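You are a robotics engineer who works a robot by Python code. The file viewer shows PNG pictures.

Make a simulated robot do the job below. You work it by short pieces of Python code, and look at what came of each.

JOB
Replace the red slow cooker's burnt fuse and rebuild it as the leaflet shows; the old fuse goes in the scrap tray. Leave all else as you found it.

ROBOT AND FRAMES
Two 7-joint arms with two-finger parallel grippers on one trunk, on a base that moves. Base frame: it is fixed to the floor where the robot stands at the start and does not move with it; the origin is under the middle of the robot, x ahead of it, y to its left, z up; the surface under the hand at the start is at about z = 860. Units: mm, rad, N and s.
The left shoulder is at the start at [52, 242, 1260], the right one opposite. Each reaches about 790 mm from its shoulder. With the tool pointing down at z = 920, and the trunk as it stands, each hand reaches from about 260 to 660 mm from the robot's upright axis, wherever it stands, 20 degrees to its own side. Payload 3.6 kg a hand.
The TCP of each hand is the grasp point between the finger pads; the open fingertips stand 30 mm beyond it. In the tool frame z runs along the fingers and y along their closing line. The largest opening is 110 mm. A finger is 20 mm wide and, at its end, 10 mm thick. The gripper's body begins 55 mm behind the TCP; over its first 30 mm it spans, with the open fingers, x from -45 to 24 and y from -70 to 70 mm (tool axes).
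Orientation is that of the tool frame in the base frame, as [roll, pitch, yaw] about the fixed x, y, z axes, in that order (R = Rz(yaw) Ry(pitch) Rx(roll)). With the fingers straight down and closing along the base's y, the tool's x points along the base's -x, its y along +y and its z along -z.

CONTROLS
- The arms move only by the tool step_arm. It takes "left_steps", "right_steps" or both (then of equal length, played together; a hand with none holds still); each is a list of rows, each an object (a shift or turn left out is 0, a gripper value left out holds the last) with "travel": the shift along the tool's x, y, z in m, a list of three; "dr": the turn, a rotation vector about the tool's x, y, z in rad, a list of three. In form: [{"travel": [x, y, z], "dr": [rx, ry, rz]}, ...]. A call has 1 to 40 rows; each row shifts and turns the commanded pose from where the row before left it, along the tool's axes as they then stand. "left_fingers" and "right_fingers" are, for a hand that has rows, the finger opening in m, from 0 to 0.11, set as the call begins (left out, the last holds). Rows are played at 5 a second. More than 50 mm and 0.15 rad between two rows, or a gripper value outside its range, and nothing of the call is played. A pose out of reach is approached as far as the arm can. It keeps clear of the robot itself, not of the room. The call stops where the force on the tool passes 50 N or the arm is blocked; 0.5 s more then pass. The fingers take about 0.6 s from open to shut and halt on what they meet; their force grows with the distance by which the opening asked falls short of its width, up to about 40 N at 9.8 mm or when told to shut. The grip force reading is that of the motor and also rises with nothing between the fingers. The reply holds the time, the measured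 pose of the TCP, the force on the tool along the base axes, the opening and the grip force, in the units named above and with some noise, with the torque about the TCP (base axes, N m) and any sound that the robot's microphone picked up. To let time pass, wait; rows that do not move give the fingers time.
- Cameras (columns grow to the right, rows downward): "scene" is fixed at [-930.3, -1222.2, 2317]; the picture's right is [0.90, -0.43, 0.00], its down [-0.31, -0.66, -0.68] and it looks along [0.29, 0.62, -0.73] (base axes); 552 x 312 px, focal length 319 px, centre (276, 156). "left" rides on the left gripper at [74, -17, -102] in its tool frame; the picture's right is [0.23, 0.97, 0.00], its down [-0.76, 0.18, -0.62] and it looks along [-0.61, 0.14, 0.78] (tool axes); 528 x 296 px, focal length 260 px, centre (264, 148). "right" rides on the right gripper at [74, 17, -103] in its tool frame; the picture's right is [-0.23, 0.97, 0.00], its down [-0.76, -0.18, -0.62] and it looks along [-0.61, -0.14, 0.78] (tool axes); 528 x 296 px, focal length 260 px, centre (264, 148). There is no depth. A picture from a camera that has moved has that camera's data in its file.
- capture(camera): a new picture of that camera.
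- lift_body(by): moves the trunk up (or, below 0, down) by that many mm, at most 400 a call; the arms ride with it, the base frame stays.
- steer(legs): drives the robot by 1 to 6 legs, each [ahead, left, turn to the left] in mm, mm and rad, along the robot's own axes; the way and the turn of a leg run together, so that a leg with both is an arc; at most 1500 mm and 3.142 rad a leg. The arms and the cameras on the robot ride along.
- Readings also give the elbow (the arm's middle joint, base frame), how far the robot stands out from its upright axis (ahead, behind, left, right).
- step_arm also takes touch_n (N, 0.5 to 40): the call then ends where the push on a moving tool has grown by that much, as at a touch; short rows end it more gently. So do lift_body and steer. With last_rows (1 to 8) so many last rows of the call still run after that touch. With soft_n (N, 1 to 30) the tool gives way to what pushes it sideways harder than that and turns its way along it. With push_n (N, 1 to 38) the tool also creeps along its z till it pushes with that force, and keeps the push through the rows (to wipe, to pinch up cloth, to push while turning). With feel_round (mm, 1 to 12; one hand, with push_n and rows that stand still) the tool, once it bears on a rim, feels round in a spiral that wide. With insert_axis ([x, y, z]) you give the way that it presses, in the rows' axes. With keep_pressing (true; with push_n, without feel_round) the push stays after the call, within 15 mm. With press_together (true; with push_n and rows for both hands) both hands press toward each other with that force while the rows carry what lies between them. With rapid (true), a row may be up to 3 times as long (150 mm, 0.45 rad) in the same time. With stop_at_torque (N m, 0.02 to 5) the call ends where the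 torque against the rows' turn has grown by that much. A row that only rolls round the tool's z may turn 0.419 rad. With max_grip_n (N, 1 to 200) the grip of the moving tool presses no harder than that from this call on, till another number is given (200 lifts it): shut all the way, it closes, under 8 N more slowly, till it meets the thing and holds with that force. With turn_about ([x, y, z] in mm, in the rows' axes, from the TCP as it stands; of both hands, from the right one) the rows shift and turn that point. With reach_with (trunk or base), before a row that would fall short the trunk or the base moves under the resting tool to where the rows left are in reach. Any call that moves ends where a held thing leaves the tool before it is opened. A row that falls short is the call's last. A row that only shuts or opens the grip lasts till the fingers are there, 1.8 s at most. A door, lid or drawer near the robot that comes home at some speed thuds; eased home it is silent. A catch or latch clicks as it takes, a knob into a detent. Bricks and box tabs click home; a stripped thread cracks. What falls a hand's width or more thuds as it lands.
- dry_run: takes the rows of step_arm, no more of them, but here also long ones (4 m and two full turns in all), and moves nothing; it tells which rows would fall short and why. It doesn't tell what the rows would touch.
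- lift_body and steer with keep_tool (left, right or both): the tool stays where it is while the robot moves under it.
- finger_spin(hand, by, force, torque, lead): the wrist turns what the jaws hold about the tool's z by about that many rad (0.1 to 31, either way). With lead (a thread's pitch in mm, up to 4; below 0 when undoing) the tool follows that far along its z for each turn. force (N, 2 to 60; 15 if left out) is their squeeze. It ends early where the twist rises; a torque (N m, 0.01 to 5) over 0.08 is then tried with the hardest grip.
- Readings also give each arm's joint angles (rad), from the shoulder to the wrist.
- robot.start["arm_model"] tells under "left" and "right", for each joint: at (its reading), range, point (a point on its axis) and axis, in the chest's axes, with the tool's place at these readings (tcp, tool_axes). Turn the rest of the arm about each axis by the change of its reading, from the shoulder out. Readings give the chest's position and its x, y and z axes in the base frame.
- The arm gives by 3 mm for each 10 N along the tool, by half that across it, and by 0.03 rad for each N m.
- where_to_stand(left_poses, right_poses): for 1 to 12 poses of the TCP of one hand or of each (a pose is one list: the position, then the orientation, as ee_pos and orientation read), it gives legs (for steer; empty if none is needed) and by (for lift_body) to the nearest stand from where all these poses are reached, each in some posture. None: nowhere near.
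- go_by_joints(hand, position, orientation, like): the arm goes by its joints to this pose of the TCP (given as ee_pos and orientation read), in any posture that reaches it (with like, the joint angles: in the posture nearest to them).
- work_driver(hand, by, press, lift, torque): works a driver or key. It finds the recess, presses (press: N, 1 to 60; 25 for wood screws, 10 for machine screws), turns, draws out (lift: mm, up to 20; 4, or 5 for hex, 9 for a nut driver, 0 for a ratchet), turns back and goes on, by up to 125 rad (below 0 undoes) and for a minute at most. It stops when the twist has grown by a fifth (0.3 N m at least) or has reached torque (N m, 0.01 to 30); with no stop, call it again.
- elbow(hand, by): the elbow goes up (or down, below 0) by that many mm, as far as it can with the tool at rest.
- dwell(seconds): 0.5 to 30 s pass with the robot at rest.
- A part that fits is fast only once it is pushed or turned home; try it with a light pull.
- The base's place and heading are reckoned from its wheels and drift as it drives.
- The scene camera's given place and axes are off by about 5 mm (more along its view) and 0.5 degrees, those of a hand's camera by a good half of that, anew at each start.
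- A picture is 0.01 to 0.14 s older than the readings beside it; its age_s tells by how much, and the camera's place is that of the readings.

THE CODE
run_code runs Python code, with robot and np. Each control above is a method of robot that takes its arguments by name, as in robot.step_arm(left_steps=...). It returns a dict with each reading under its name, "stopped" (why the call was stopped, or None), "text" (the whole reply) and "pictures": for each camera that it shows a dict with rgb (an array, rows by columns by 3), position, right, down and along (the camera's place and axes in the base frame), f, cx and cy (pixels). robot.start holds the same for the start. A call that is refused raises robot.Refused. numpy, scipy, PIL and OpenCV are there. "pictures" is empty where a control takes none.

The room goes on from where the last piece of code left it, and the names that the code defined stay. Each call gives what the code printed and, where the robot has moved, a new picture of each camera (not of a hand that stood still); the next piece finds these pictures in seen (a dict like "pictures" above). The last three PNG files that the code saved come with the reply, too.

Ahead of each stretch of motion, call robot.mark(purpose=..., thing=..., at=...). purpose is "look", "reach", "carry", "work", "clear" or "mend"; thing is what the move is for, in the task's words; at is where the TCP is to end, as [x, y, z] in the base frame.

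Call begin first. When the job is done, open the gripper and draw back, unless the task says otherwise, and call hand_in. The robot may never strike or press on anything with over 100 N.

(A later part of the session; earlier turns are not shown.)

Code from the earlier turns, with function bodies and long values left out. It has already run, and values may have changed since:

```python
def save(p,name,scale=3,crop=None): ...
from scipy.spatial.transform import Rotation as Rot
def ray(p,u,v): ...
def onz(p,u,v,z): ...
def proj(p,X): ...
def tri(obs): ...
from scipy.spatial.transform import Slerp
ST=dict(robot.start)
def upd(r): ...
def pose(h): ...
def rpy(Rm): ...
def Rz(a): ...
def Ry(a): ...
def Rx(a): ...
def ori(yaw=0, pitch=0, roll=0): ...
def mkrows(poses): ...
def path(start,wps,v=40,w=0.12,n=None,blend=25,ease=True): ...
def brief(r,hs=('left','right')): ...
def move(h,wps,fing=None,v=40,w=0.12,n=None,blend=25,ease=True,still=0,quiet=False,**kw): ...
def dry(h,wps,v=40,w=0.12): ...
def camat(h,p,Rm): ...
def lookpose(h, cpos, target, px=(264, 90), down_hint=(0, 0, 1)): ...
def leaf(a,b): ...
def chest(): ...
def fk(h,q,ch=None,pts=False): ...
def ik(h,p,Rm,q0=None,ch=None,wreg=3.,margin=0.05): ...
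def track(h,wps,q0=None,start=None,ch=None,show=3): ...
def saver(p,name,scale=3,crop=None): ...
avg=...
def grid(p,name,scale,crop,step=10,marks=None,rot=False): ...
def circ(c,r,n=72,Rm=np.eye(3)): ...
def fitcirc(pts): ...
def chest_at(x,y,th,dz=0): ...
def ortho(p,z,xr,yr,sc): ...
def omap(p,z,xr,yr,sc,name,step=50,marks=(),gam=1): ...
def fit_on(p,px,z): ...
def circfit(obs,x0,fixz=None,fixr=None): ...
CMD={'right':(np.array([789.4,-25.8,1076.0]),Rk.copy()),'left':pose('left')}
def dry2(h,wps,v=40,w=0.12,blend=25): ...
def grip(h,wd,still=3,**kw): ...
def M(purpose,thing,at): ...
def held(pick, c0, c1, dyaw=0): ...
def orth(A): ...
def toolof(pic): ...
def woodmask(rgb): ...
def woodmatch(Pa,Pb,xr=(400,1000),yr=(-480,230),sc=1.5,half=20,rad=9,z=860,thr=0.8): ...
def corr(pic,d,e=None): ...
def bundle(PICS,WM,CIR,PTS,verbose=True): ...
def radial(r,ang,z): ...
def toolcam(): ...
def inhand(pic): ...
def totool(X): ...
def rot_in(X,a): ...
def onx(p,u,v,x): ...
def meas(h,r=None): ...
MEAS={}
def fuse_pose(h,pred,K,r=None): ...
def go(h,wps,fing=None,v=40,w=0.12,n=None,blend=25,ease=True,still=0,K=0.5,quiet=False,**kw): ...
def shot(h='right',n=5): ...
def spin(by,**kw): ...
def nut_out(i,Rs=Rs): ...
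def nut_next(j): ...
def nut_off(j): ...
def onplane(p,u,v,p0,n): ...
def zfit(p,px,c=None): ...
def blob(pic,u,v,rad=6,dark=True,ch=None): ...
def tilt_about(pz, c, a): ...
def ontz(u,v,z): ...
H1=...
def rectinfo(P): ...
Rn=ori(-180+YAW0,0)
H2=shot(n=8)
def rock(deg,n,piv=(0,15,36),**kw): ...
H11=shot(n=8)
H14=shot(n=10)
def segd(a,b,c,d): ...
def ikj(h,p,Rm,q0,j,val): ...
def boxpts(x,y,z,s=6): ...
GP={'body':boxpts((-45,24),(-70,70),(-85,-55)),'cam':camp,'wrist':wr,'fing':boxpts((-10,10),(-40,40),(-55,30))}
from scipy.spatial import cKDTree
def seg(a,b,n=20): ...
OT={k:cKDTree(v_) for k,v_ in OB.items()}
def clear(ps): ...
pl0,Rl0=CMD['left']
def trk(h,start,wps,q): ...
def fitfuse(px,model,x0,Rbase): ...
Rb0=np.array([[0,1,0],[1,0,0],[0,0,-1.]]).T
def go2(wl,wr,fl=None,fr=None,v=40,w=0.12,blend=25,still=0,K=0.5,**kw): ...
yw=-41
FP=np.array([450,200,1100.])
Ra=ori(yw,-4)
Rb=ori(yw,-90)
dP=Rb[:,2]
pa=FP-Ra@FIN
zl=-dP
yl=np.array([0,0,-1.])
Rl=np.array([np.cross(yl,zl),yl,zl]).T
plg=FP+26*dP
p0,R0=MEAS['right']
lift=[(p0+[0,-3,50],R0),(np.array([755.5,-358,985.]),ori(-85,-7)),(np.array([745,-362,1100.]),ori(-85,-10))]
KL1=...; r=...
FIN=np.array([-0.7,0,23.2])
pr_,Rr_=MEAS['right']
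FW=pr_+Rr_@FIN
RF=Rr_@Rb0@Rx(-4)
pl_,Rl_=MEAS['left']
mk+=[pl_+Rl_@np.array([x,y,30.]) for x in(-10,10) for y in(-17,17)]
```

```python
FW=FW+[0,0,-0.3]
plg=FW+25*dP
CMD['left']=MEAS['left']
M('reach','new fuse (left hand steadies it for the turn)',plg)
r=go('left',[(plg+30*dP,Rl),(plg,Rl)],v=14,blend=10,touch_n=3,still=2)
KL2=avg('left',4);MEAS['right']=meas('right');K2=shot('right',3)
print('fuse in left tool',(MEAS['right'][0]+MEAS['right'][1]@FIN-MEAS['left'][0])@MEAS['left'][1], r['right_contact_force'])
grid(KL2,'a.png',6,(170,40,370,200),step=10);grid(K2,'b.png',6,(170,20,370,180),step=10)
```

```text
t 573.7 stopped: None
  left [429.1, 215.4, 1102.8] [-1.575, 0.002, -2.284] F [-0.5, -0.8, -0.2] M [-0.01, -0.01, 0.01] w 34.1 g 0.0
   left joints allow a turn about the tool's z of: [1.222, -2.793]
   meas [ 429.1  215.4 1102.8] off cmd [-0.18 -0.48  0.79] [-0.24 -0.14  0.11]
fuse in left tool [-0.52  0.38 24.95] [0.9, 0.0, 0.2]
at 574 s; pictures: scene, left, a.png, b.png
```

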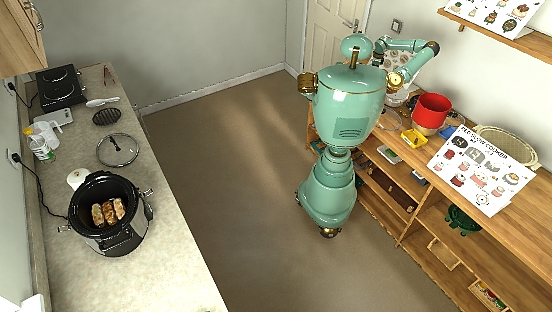

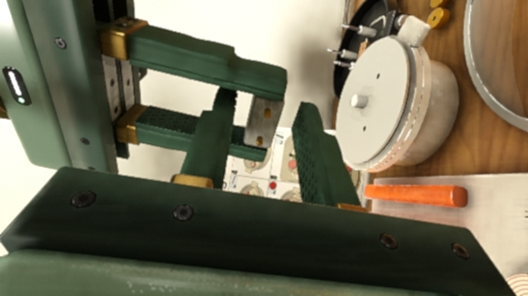

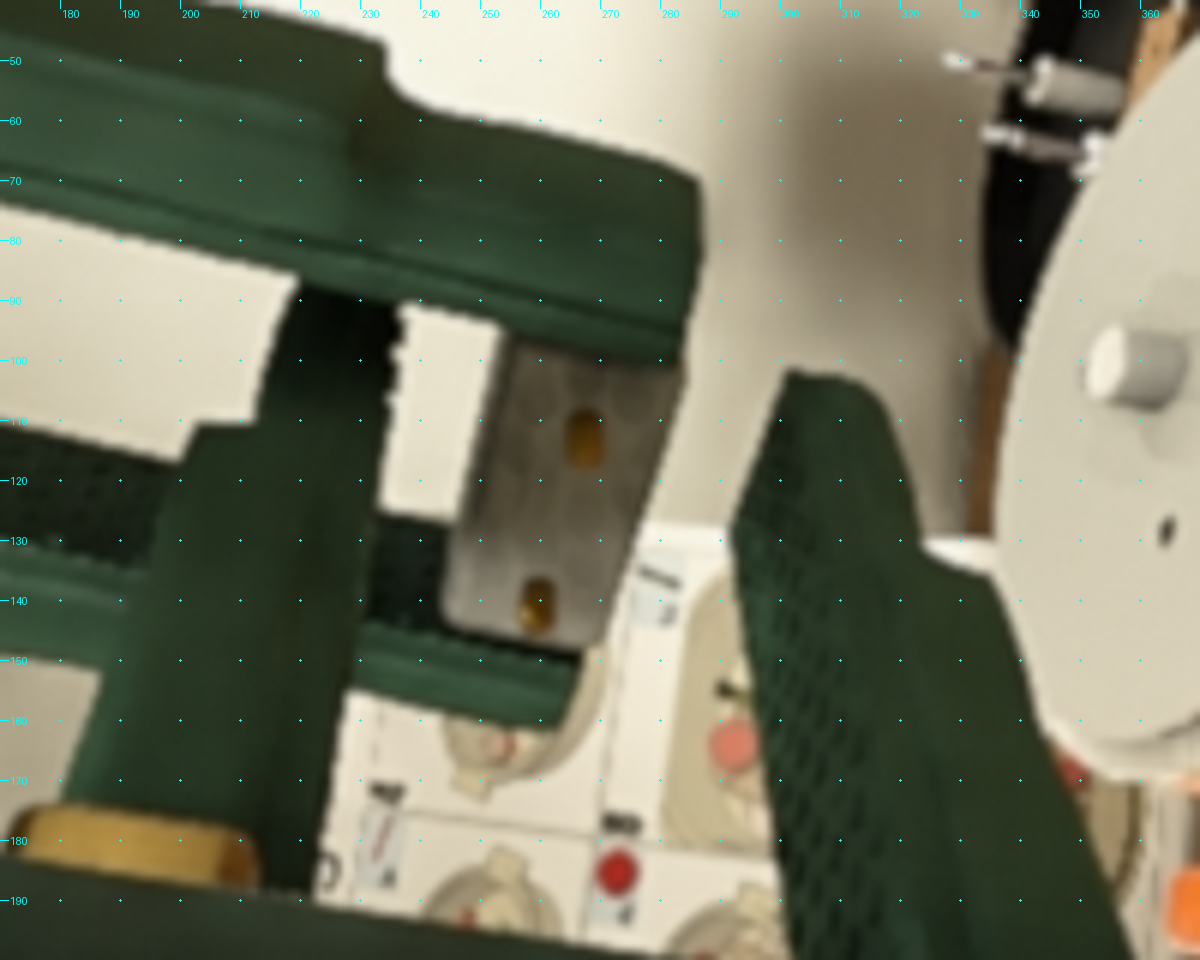

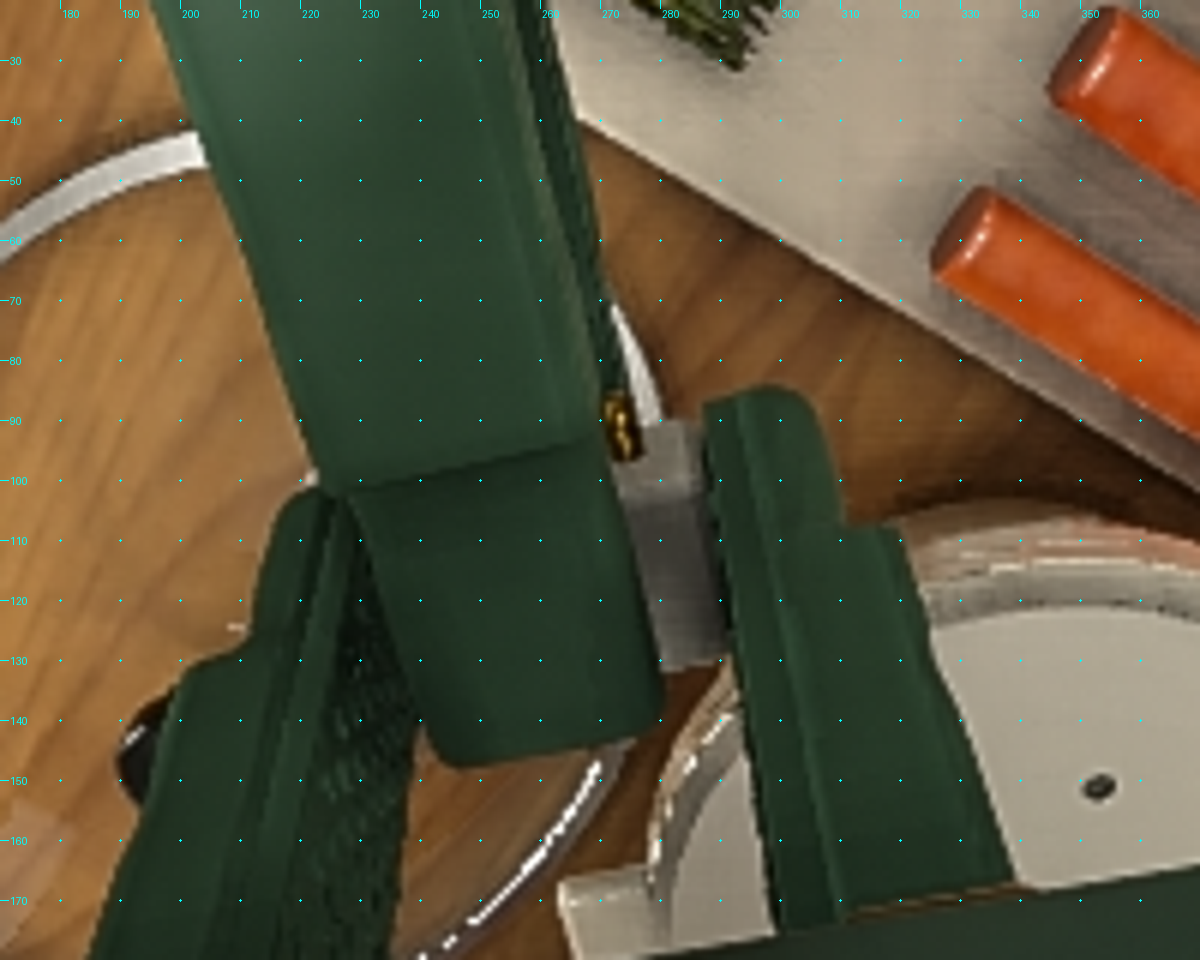

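```python
r=grip('left',0,still=6,max_grip_n=15)
print(r['right_contact_force'],r['right_grip_width'])
KL3=avg('left',3);grid(KL3,'a.png',6,(170,40,370,200),step=10)
```

```text
t 576.8 stopped: None
  left [428.9, 217.2, 1101.7] [-1.564, -0.004, -2.284] F [1.6, 1.5, 2.0] M [0.03, -0.01, 0.02] w 15.4 g 11.7
   left joints allow a turn about the tool's z of: [1.222, -2.793]
   meas [ 428.9  217.2 1101.7] off cmd [-0.29  1.56 -0.7 ] [ 0.51 -0.07 -0.29]
[-1.5, -1.0, -2.2] 31.1
at 577 s; pictures: scene, left, a.png
```

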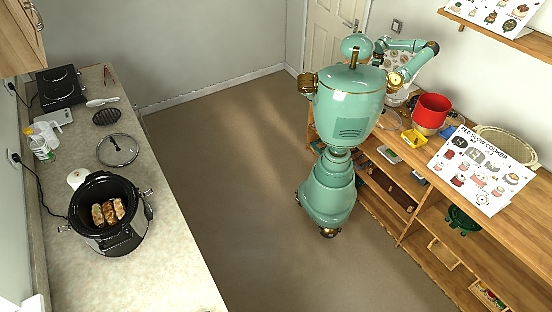

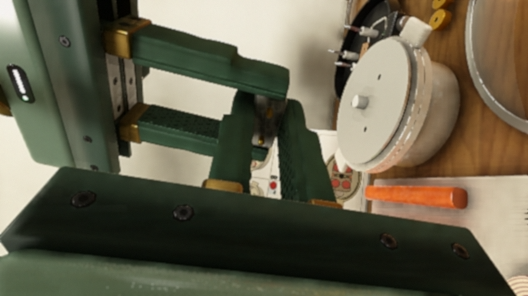

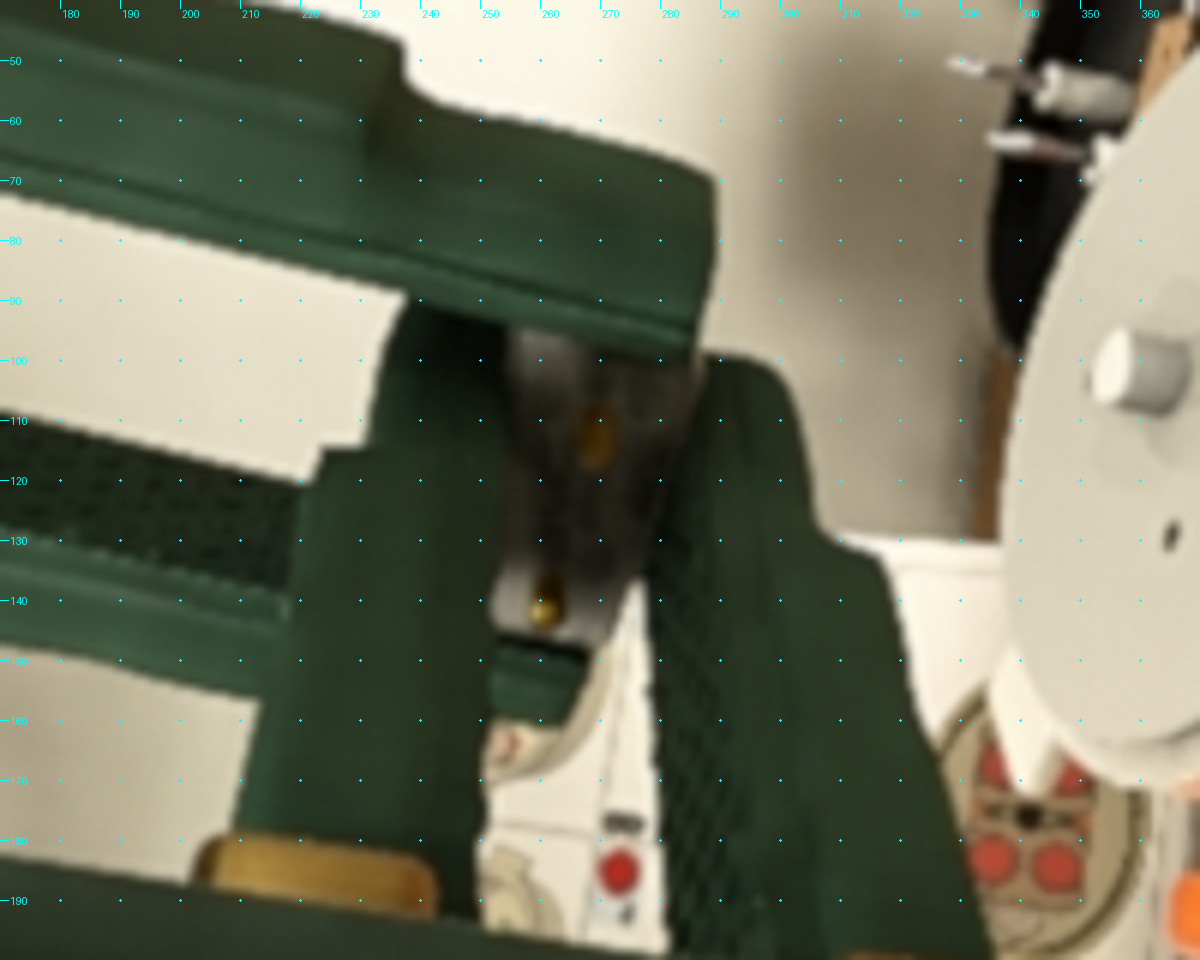

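```python
FW=np.array([448.2,199.5,1102.2])
arc=[]
for a in np.linspace(4,90,9)[1:]:
    R_=ori(yw,-a);arc.append((FW-R_@np.array([0,0,23.]),R_))
ok=dry2('right',arc,w=0.1,blend=0);print(ok)
if ok:
    M('reach','new fuse (new grip from the label side)',arc[-1][0])
    r=grip('right',48,still=3,quiet=True);print(r['right_grip_width'],r['left_grip_width'])
    r=go('right',arc,w=0.1,blend=3,still=3)
    print(r['left_contact_force'],r['left_grip_width'],ST['right_joint angles'],ST['right_elbow'])
    K3=shot('right',5);KL4=avg('left',3);grid(KL4,'a.png',6,(170,40,370,200),step=10);grid(K3,'b.png',8,(190,60,340,180),step=10)
```

```text
True
47.6 15.4
t 583.4 stopped: None
  right [464.4, 184.0, 1103.2] [2.61, -1.565, 2.963] F [-0.3, -0.5, 0.8] M [0.0, 0.01, 0.04] w 47.6 g 0.0
   right joints allow a turn about the tool's z of: [6.283, -0.349]
   meas [ 464.93  183.35 1102.38] off cmd [-0.63 -1.06  0.18] [ 0.2  -0.32 -0.09]
[-0.1, 0.1, -0.3] 15.4 [-1.028, 1.735, 0.51, 1.979, 0.115, 1.019, -2.649] [619.8, -180.3, 1265.9]
at 583 s; pictures: scene, right, a.png, b.png
```

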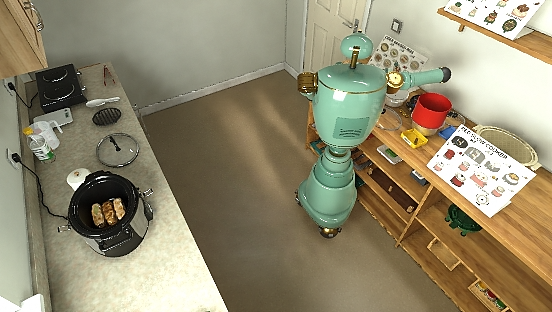

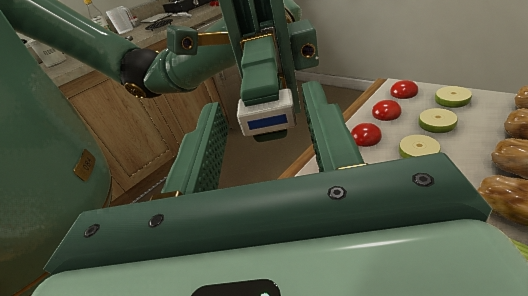

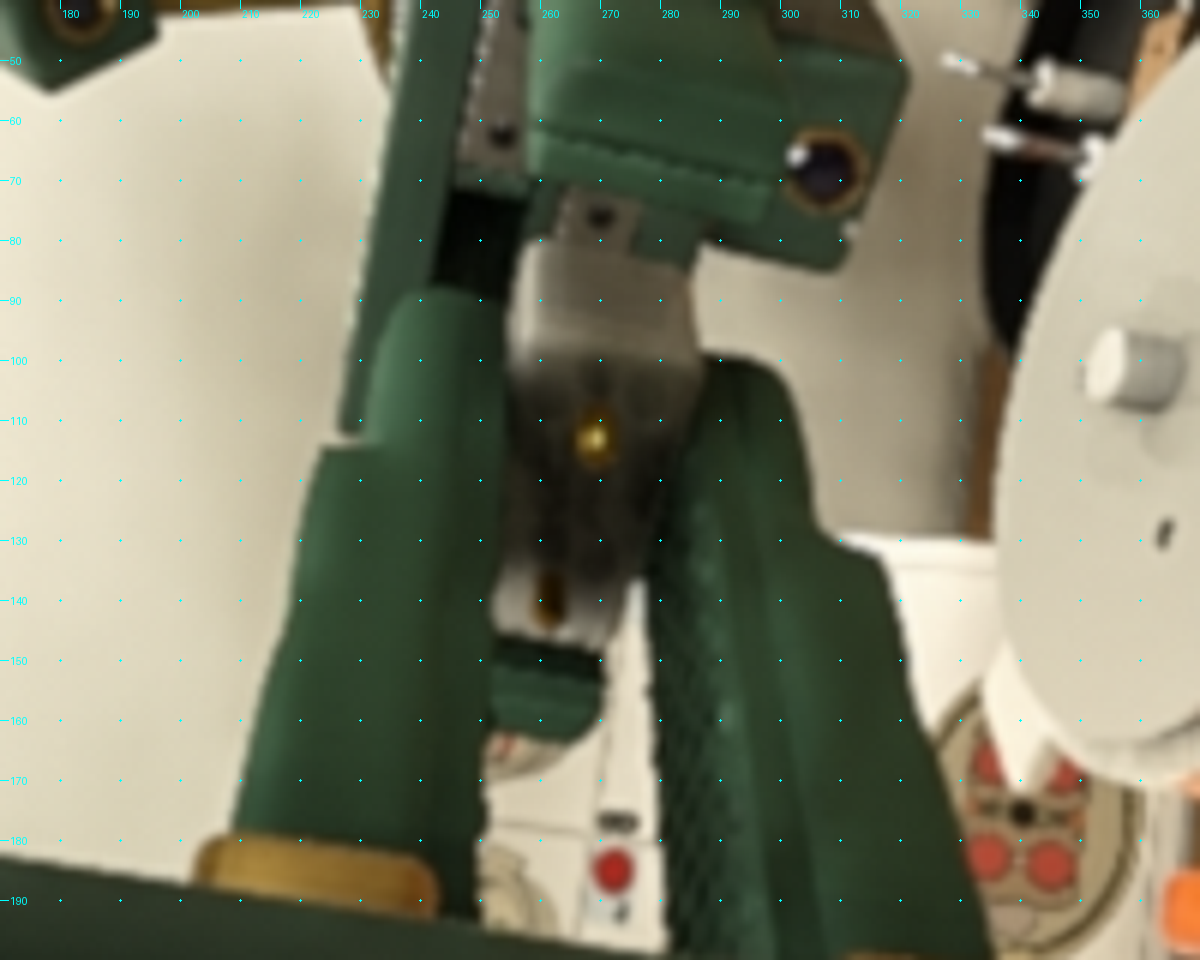

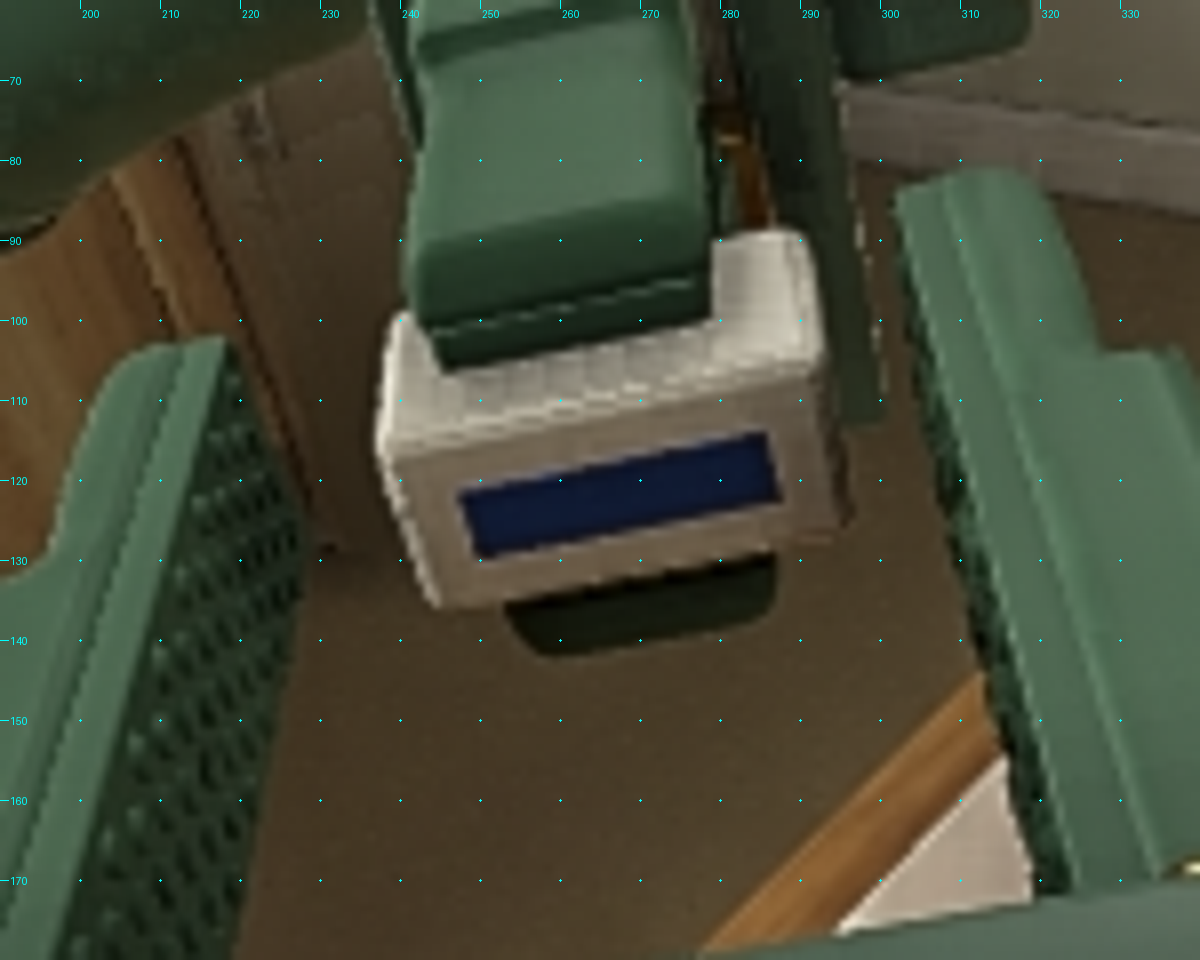

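```python
# fuse axes in right tool now: e=+y, d=+z, n=+x
Rb1=np.array([[0,1,0],[0,0,1],[1,0,0.]]).T;print(np.linalg.det(Rb1))
model=np.array([[-15.2,-10,7.2],[15.2,-10,7.2],[15.2,-10,-7.2],[-15.2,-10,-7.2],[-15.2,10,7.2],[15.2,10,7.2]])
px=[(236.8,116),(293,104.6),(296.5,126.3),(244.8,136.9),(239.3,99.3),(290.7,88.2)]
print(fitfuse(px,model,[0,0,23,0],Rb1))
for z in (11,12,13,14): print(z,ontz(267.3,121.8,z),'old',ontz(262.5,126.5,z))
print((FW-MEAS['right'][0])@MEAS['right'][1])
grid(H11,'a.png',8,(190,60,340,180),step=10);grid(H14,'b.png',5,(150,0,390,200),step=10)
```

```text
1.0
(array([ 0.23,  2.86, 22.67, -0.86]), np.float64(0.4467134198616781))
11 [ 1.25  2.93 11.  ] old [-1.11 -0.3  11.  ]
12 [ 0.63  2.8  12.  ] old [-1.76 -0.46 12.  ]
13 [ 0.    2.67 13.  ] old [-2.4  -0.62 13.  ]
14 [-0.62  2.54 14.  ] old [-3.05 -0.78 14.  ]
[-0.05  1.29 23.22]
at 583 s; pictures: a.png, b.png
```

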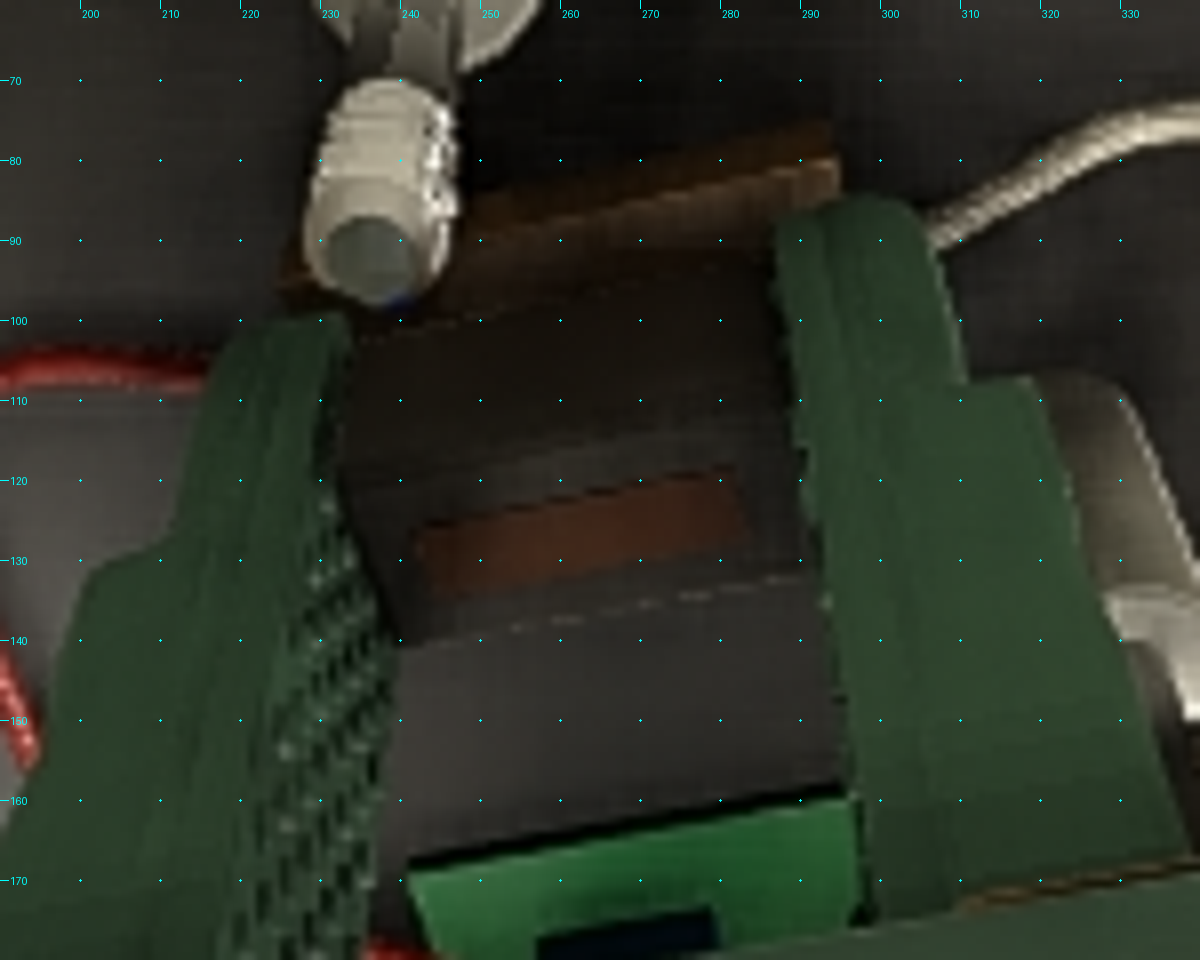

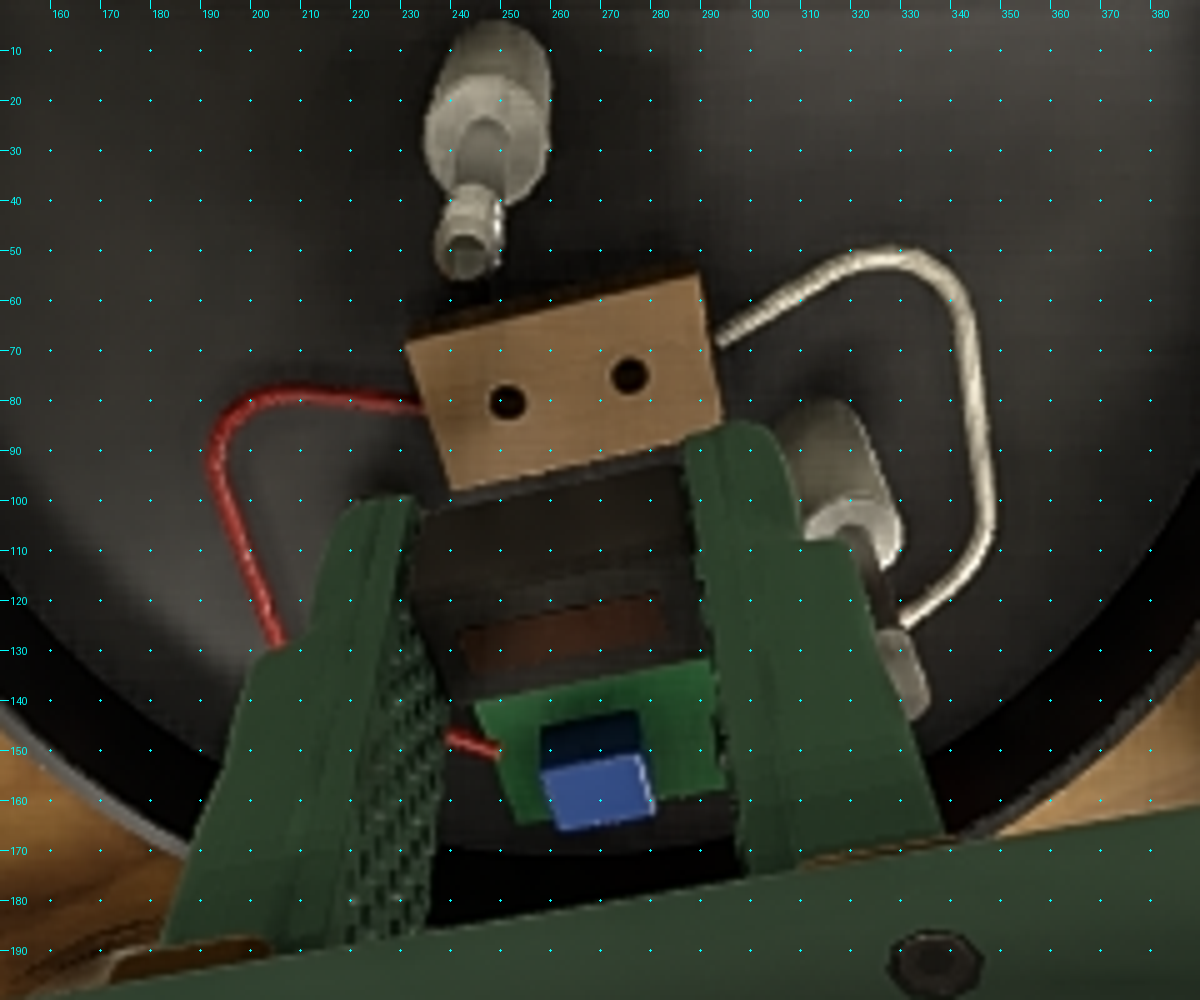

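```python
p0,R0=CMD['right']
r=go('right',[(p0+R0@np.array([0.2,2.7,-0.3]),R0)],fing=0,n=1,still=7,max_grip_n=40)
print(r['left_contact_force'],r['left_grip_width'])
K4=shot('right',3);grid(K4,'b.png',8,(190,60,340,180),step=10)
```

```text
t 585.4 stopped: None
  right [466.1, 185.6, 1102.5] [-3.133, -1.564, 2.42] F [-2.3, -0.3, 0.0] M [0.0, 0.01, 0.02] w 30.8 g 40.0
   right joints allow a turn about the tool's z of: [6.283, -0.349]
   meas [ 466.45  185.24 1102.48] off cmd [-0.79 -0.48 -0.01] [ 0.06 -0.27  0.03]
[2.3, 1.2, 1.8] 15.4
at 585 s; pictures: scene, right, b.png
```

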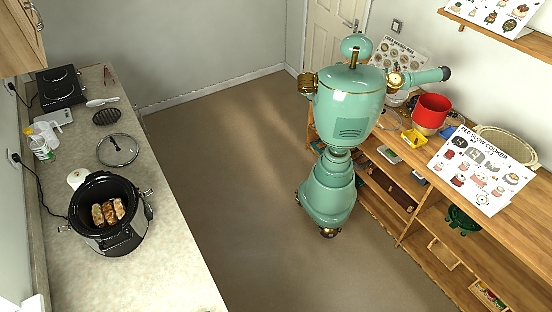

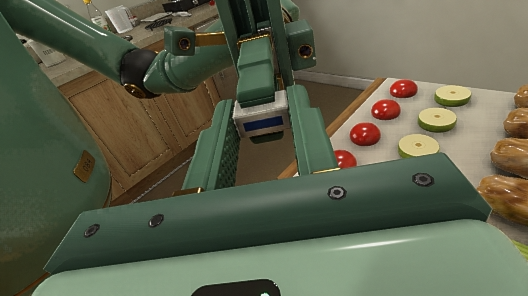

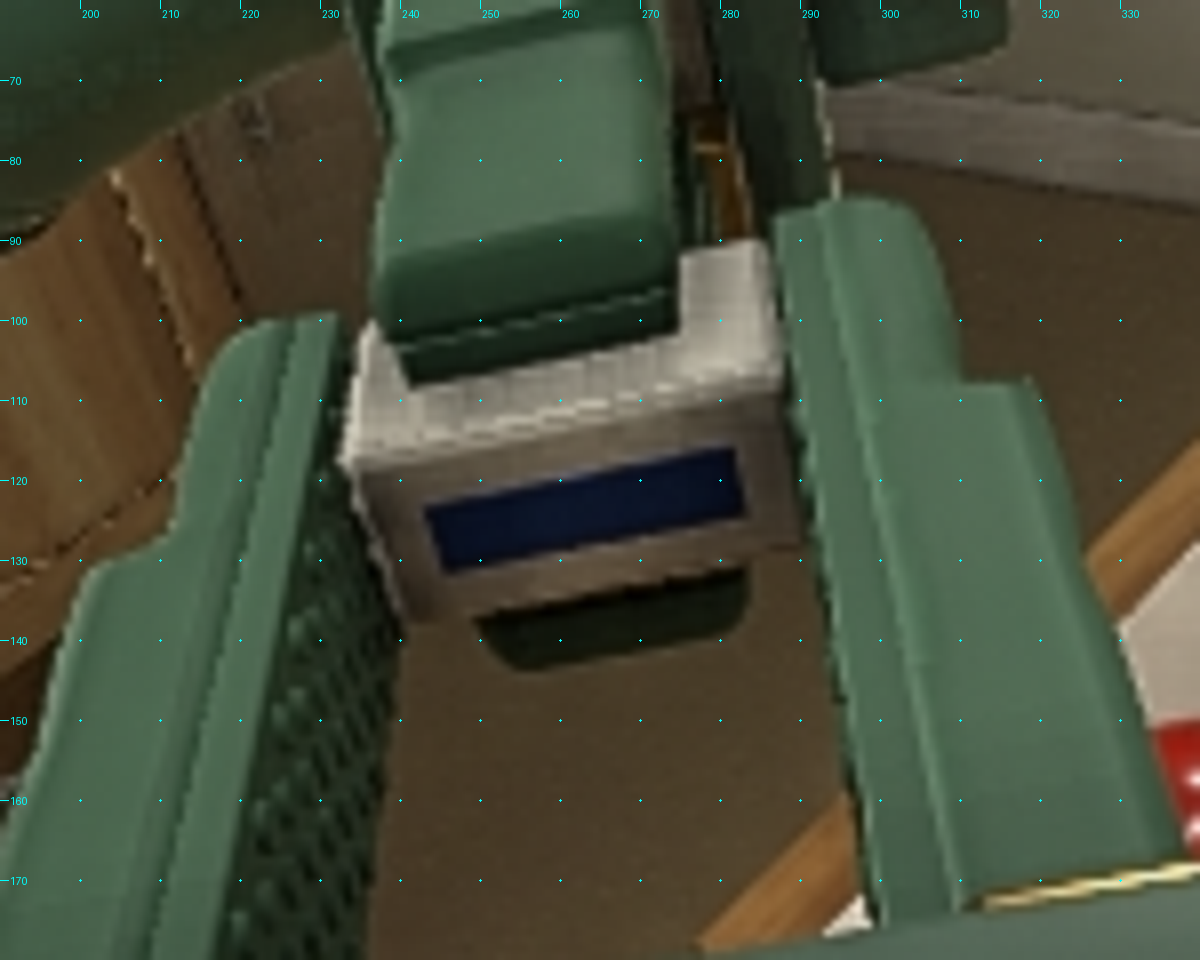

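```python
SK=np.array([796.2,-27.7,882.6])
over=SK+[0,0,100]
wr_=[(np.array([640,85,1090.]),Slerp([0,1],Rot.from_matrix([CMD['right'][1],Rn]))([0.55])[0].as_matrix()),(over+[-6,6,45],Rn),(over,Rn)]
q=np.array(ST['right_joint angles'])
rim_=np.array([[644.6+98*np.cos(t),-195+98*np.sin(t),1072] for t in np.linspace(0,2*np.pi,100)])
for i,(p_,R_) in enumerate(path(CMD['right'],wr_,w=0.13)):
    q,e,a=ik('right',p_,R_,q);P_=fk('right',q,None,True)[2]
    W=np.vstack(list(GP.values()))@R_.T+p_
    if i%2==0: print(i,p_,q,round(e,1),'el',P_[3].round(),'wr',P_[5].round(),'minz',W[:,2].min().round(),'tower',round(OT['shell'].query(W)[0].min()),round(cKDTree(rim_).query(np.vstack([seg(P_[3],P_[4]),seg(P_[4],P_[5])]))[0].min()))
print(dry2('right',wr_,w=0.13))
```

```text
0 [ 466.85  185.49 1102.48] [-0.97  1.76  0.45  1.97  0.14  1.03 -2.67] 0.0 el [ 620. -175. 1271.] wr [ 610.   61. 1103.] minz 1058.0 tower 130 117
2 [ 484.41  175.29 1101.22] [-0.89  1.6   0.44  2.01  0.03  0.9  -2.39] 0.0 el [ 609. -216. 1250.] wr [ 614.   37. 1109.] minz 1051.0 tower 109 96
4 [ 513.68  158.31 1099.11] [-1.03  1.38  0.7   2.08 -0.22  0.73 -1.89] 0.0 el [ 583. -268. 1223.] wr [ 618.    1. 1122.] minz 1044.0 tower 80 80
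6 [ 542.95  141.32 1097.  ] [-1.1   1.25  0.85  2.13 -0.5   0.61 -1.38] 0.0 el [ 561. -301. 1213.] wr [ 620.  -27. 1139.] minz 1041.0 tower 61 83
8 [ 572.22  124.34 1094.89] [-1.1   1.15  0.96  2.17 -0.92  0.59 -0.77] 0.0 el [ 542. -321. 1205.] wr [ 623.  -47. 1160.] minz 1043.0 tower 63 95
10 [ 601.49  107.35 1092.78] [-1.1   1.1   1.05  2.18 -1.32  0.68 -0.25] 0.0 el [ 533. -330. 1203.] wr [ 628.  -58. 1183.] minz 1049.0 tower 78 113
12 [ 630.76   90.36 1090.67] [-1.1   1.1   1.14  2.16 -1.61  0.85  0.12] 0.0 el [ 533. -331. 1205.] wr [ 637.  -61. 1206.] minz 1044.0 tower 72 130
14 [ 661.23   69.92 1081.18] [-1.1   1.13  1.19  2.11 -1.8   1.05  0.33] 0.0 el [ 539. -326. 1210.] wr [ 653.  -60. 1220.] minz 1033.0 tower 52 138
16 [ 692.26   47.87 1068.29] [-1.1   1.18  1.21  2.02 -1.93  1.24  0.47] 0.0 el [ 550. -315. 1216.] wr [ 675.  -54. 1227.] minz 1022.0 tower 42 144
18 [ 723.29   25.83 1055.4 ] [-1.1   1.26  1.21  1.89 -2.03  1.43  0.56] 0.0 el [ 564. -298. 1224.] wr [ 704.  -45. 1231.] minz 1012.0 tower 38 152
20 [ 754.33    3.78 1042.5 ] [-1.1   1.35  1.17  1.72 -2.1   1.61  0.6 ] 0.0 el [ 580. -275. 1234.] wr [ 740.  -34. 1228.] minz 1004.0 tower 38 157
22 [ 785.66  -18.56 1027.35] [-1.1   1.48  1.1   1.48 -2.13  1.74  0.62] 0.0 el [ 598. -244. 1246.] wr [ 783.  -23. 1217.] minz 996.0 tower 45 157
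24 [796.2 -27.7 982.6] [-1.1   1.53  0.92  1.38 -1.99  1.55  0.66] 0.0 el [ 604. -230. 1248.] wr [ 796.  -28. 1173.] minz 953.0 tower 45 131
True
at 585 s; pictures: scene
```

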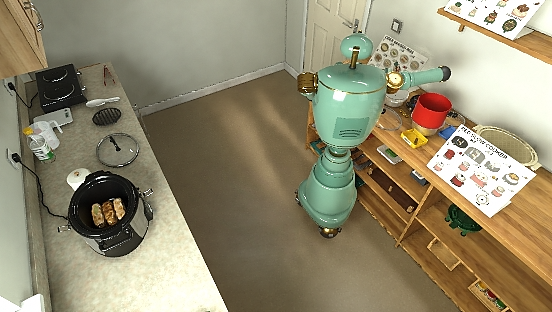

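```python
M('clear','left hand from the new fuse',CMD['left'][0]+60*dP)
r=grip('left',36,still=3,quiet=True);print(r['left_grip_width'],r['right_grip_width'])
r=go('left',[(CMD['left'][0]+60*dP,Rl)],v=25,quiet=True)
if not r['bad']:
    over=SK+[0,0,63]
    wr_=[(np.array([640,95,1115.]),Slerp([0,1],Rot.from_matrix([CMD['right'][1],Rn]))([0.55])[0].as_matrix()),(SK+[-4,6,150],Rn),(SK+[0,0,105],Rn)]
    wl_=[(pl0,Rl0)]
    t=go2(wl_,wr_,w=0.13,dry=True);print(t)
    if 'every row' in t:
        M('carry','new fuse to its socket',over)
        r=go2(wl_,wr_,w=0.13,K=0.7)
        if not r['bad']:
            r=go('right',[(over,Rn)],v=15,still=3)
            K5=shot('right',5);grid(K5,'b.png',8,(190,40,340,160),step=10,marks=[[798.1,-19,882.6],[794.4,-36.5,882.6]])
            print(ST['right_joint angles'],ST['right_elbow'])
```

```text
36.3 30.8
every row is in reach
t 593.7 stopped: None
  left [96.6, 348.3, 1045.0] [3.141, -0.003, -2.0] F [-1.0, -0.3, 0.4] M [0.0, -0.01, 0.0] w 36.3 g 0.0
  right [796.3, -27.7, 984.9] [-3.138, 0.002, -0.207] F [-0.4, 0.7, -0.1] M [-0.05, 0.01, -0.03] w 30.8 g 39.4
   left joints allow a turn about the tool's z of: [5.585, -1.047] | right joints allow a turn about the tool's z of: [2.269, -3.665]
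   left meas [  96.6  348.3 1045. ] off [-1.  -0.5 -1.6] [-0.07  0.06  0.06]
   right meas [796.2  -28.28 985.19] off [-0.   -0.58 -2.41] [ 0.14 -0.16  0.06]
t 595.4 stopped: None
  right [794.8, -27.0, 945.6] [-3.14, 0.002, -0.207] F [-0.1, -0.4, 0.6] M [-0.03, 0.0, -0.03] w 30.8 g 39.9
   right joints allow a turn about the tool's z of: [2.269, -3.665]
   meas [795.28 -26.85 945.61] off cmd [-0.92  0.85  0.01] [ 0.07 -0.1   0.13]
[-0.946, 1.585, 0.607, 1.344, -1.845, 1.365, 0.723] [608.5, -216.8, 1246.9]
at 595 s; pictures: scene, right, left, b.png
```

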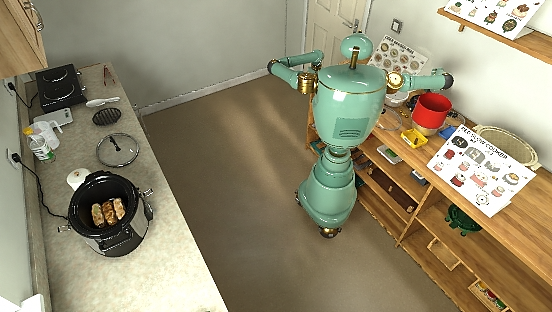

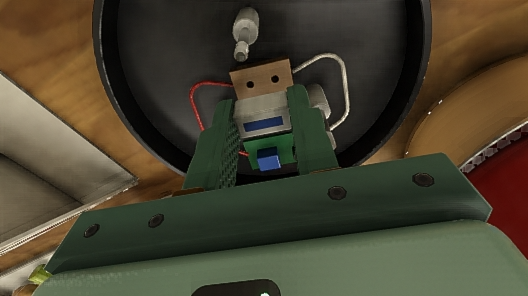

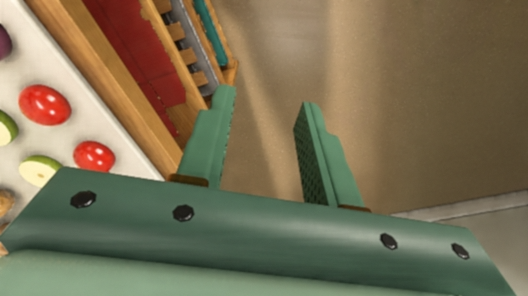

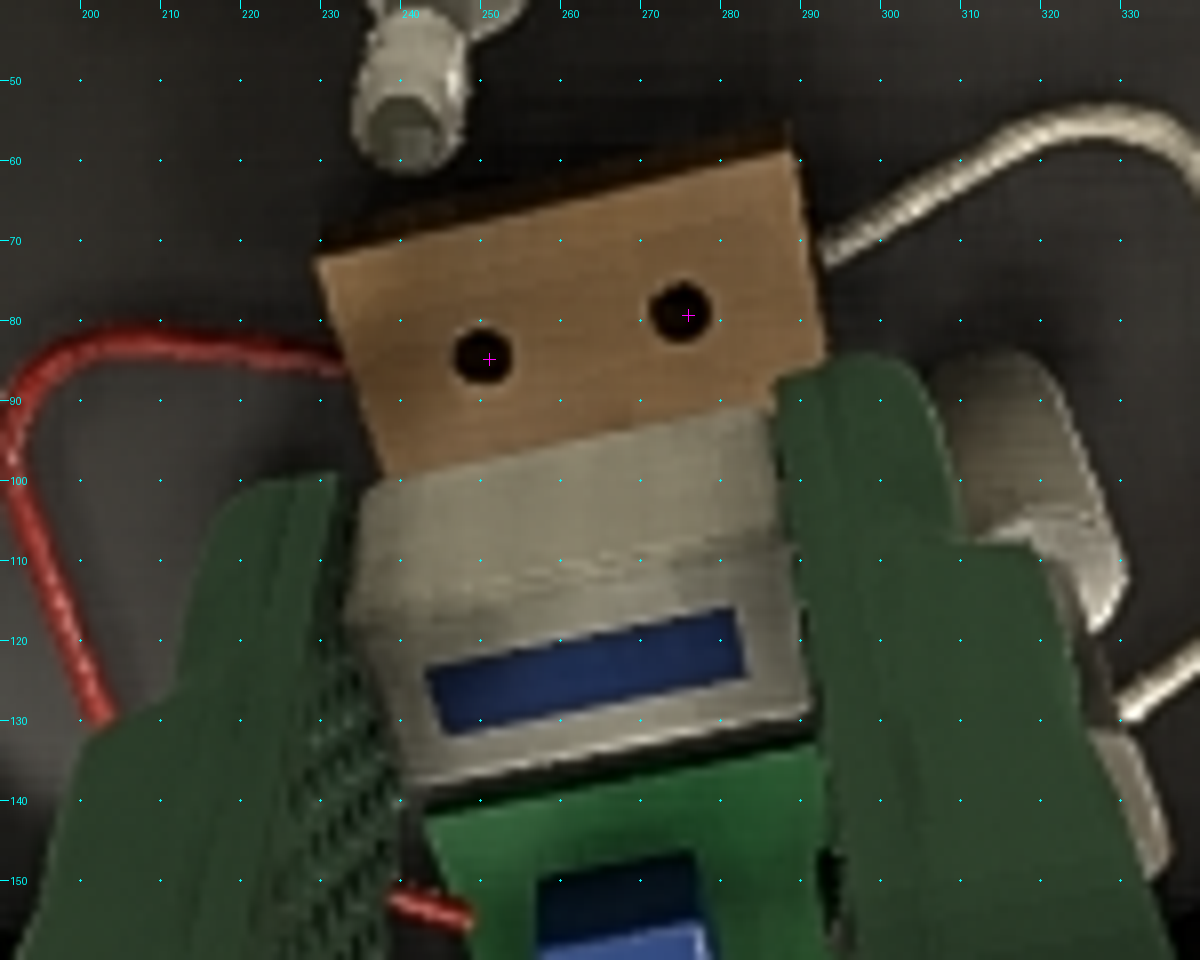

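```python
zs_=MEAS['right'][0][2]-882.6
h0=ontz(250.3,84.5,zs_);h1=ontz(275,79,zs_);hc=(h0+h1)/2
print(h0,h1,hc,np.degrees(np.arctan2(h1[0]-h0[0],h1[1]-h0[1])),np.linalg.norm(h1-h0))
for z in (12,12.7,13.4): print(ontz(263.2,123.8,z),ontz(243.1,123.6,z)-ontz(281.6,115.7,z))
# fuse front bottom edge
for z in (32,32.7,33.4): print(ontz(236,101,z),ontz(285,90.8,z))
print('old fuse ref: label',ontz(262.5,126.5,10.5),'holes',(ontz(251.5,80.3,68)+ontz(276,75,68))/2, H14['tool'][0],H11['tool'][0])
```

```text
[ 1.66 -8.71 63.01] [ 1.68  9.03 63.01] [ 1.67  0.16 63.01] 0.04609947340476689 17.73271756121734
[-0.12  0.32 12.  ] [ -0.11 -21.49   0.  ]
[-0.56  0.22 12.7 ] [ -0.11 -21.62   0.  ]
[-1.    0.11 13.4 ] [ -0.11 -21.74   0.  ]
[  6.82 -14.88  32.  ] [ 6.64 14.99 32.  ]
[  6.48 -15.05  32.7 ] [ 6.29 14.97 32.7 ]
[  6.14 -15.22  33.4 ] [ 5.95 14.95 33.4 ]
old fuse ref: label [-0.79 -0.22 10.5 ] holes [ 2.34  1.11 68.  ] [794.62 -26.4  950.38] [795.81 -26.12 912.63]
at 595 s; pictures: none, as the robot has not moved
```

```python
p0,R0=MEAS['right'];CMD['right']=MEAS['right']
sh=R0@np.array([2.3,0.05,0]);tg=np.array([p0[0]+sh[0],p0[1]+sh[1],915.3])
M('carry','new fuse into its socket',tg)
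r=go('right',[(tg+[0,0,18],Rn),(tg+[0,0,9],Rn)],v=6,blend=0,still=2,K=0.7)
K6=shot('right',4);grid(K6,'a.png',8,(190,40,340,160),step=10)
zs_=MEAS['right'][0][2]-882.6
print('socket corners at K5',ontz(229.3,72.3,63),ontz(288.8,58.6,63))
```

```text
t 597.3 stopped: None
  right [799.6, -27.7, 925.4] [3.139, 0.0, -0.202] F [-0.4, -0.4, -0.7] M [0.03, 0.0, 0.02] w 30.8 g 39.8
   right joints allow a turn about the tool's z of: [2.269, -3.665]
   meas [799.06 -27.08 925.49] off cmd [1.53 0.29 1.19] [-0.14 -0.01 -0.2 ]
socket corners at K5 [ 13.53 -20.32  63.  ] [13.48 20.77 63.  ]
at 597 s; pictures: scene, right, a.png
```

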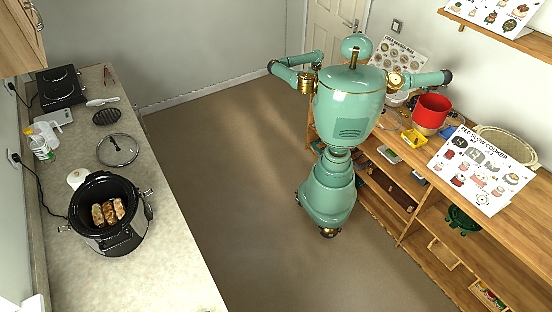

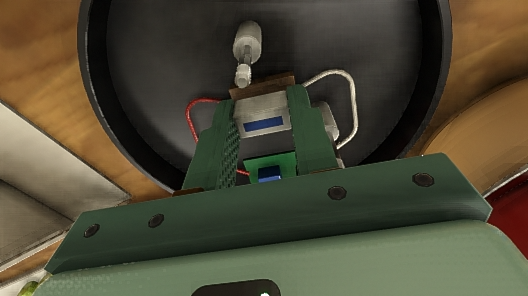

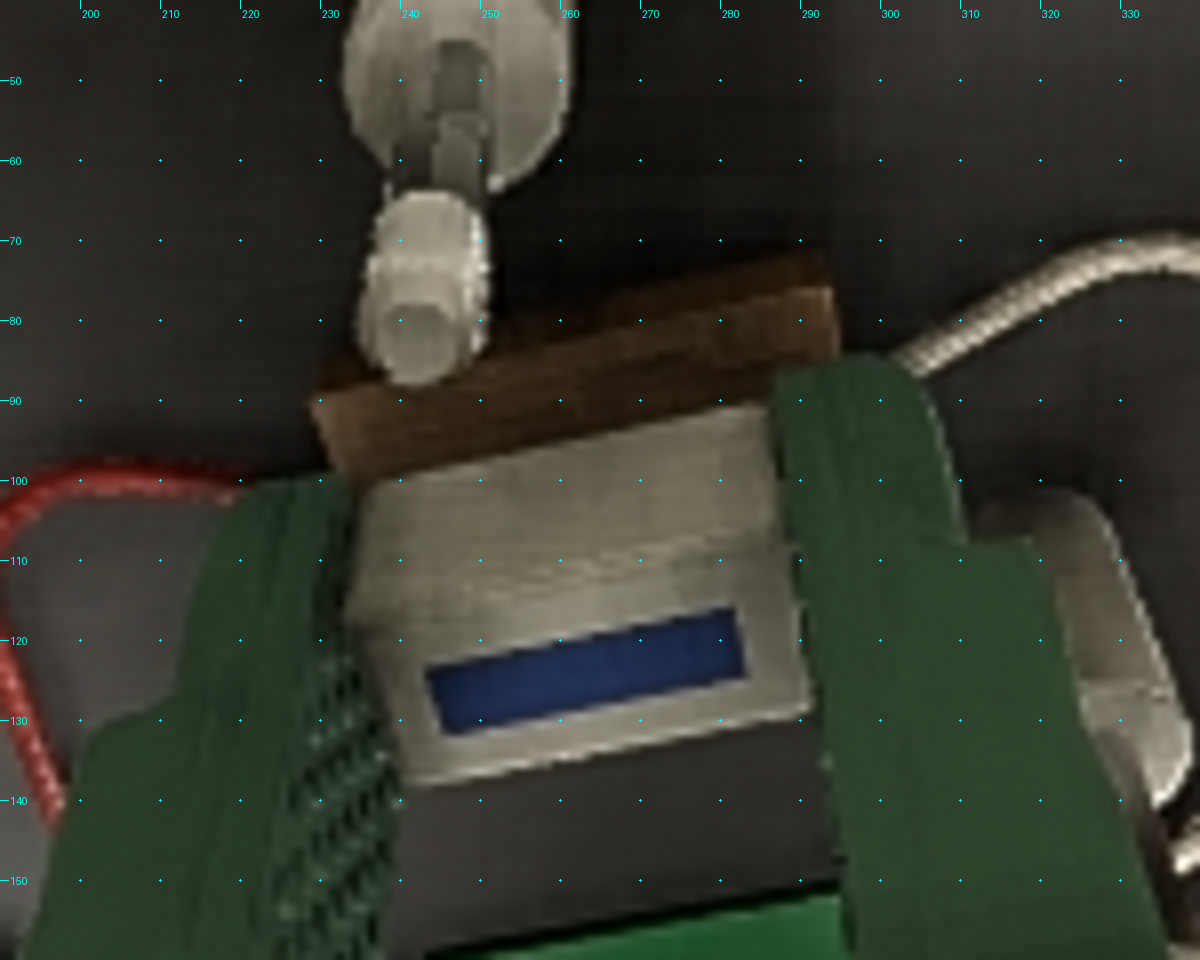

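```python
for z in (41.9,42.9,43.9):
    a,b=ontz(228.7,90.2,z),ontz(294.2,75.6,z);print(z,a,b,'centre',(a+b)/2-[11.83,0.06,0],np.linalg.norm(a-b))
for z in (29.3,30,):
    a,b=ontz(224.8,95.5,z),ontz(294.7,80,z);print('old seated',z,a,b,(a+b)/2-[11.83,0.06,0],np.linalg.norm(a-b))
print([np.round(meas('right')[0],1) for i in range(3)])
```

```text
41.9 [ 10.22 -19.48  41.9 ] [10.28 21.92 41.9 ] centre [-1.58  1.16 41.9 ] 41.397618523114225
42.9 [  9.78 -19.73  42.9 ] [ 9.85 21.94 42.9 ] centre [-2.02  1.04 42.9 ] 41.67323357124017
43.9 [  9.34 -19.99  43.9 ] [ 9.41 21.96 43.9 ] centre [-2.45  0.93 43.9 ] 41.9488486193661
old seated 29.3 [ 13.06 -19.52  29.3 ] [13.18 21.51 29.3 ] [ 1.29  0.93 29.3 ] 41.03197817932658
old seated 30 [ 12.74 -19.72  30.  ] [12.86 21.52 30.  ] [ 0.97  0.84 30.  ] 41.24071512884117
[array([799.1, -27.1, 925.5]), array([799.1, -27.1, 925.5]), array([799.1, -27.1, 925.5])]
at 597 s; pictures: none, as the robot has not moved
```

```python
for nm in ('H1','H2','H3','H4','H5','H6','H7','H8','H9','H10','H11','H12','H13','H14'):
    print(nm,globals()[nm]['tool'][0])
grid(H1,'a.png',12,(215,20,315,100),step=5);grid(H2,'b.png',10,(205,60,325,150),step=5)
```

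```text
H1 [795.11 -25.45 984.38]
H2 [797.07 -25.82 938.59]
H3 [796.34 -27.11 917.04]
H4 [796.86 -27.07 917.27]
H5 [796.33 -27.66 919.08]
H6 [796.76 -26.87 924.23]
H7 [796.24 -25.68 918.54]
H8 [794.45 -30.82 918.11]
H9 [795.47 -27.71 919.27]
H10 [795.73 -26.23 912.54]
H11 [795.81 -26.12 912.63]
H12 [795.93 -30.44 913.48]
H13 [795.39 -27.07 918.03]
H14 [794.62 -26.4  950.38]
at 597 s; pictures: a.png, b.png
```

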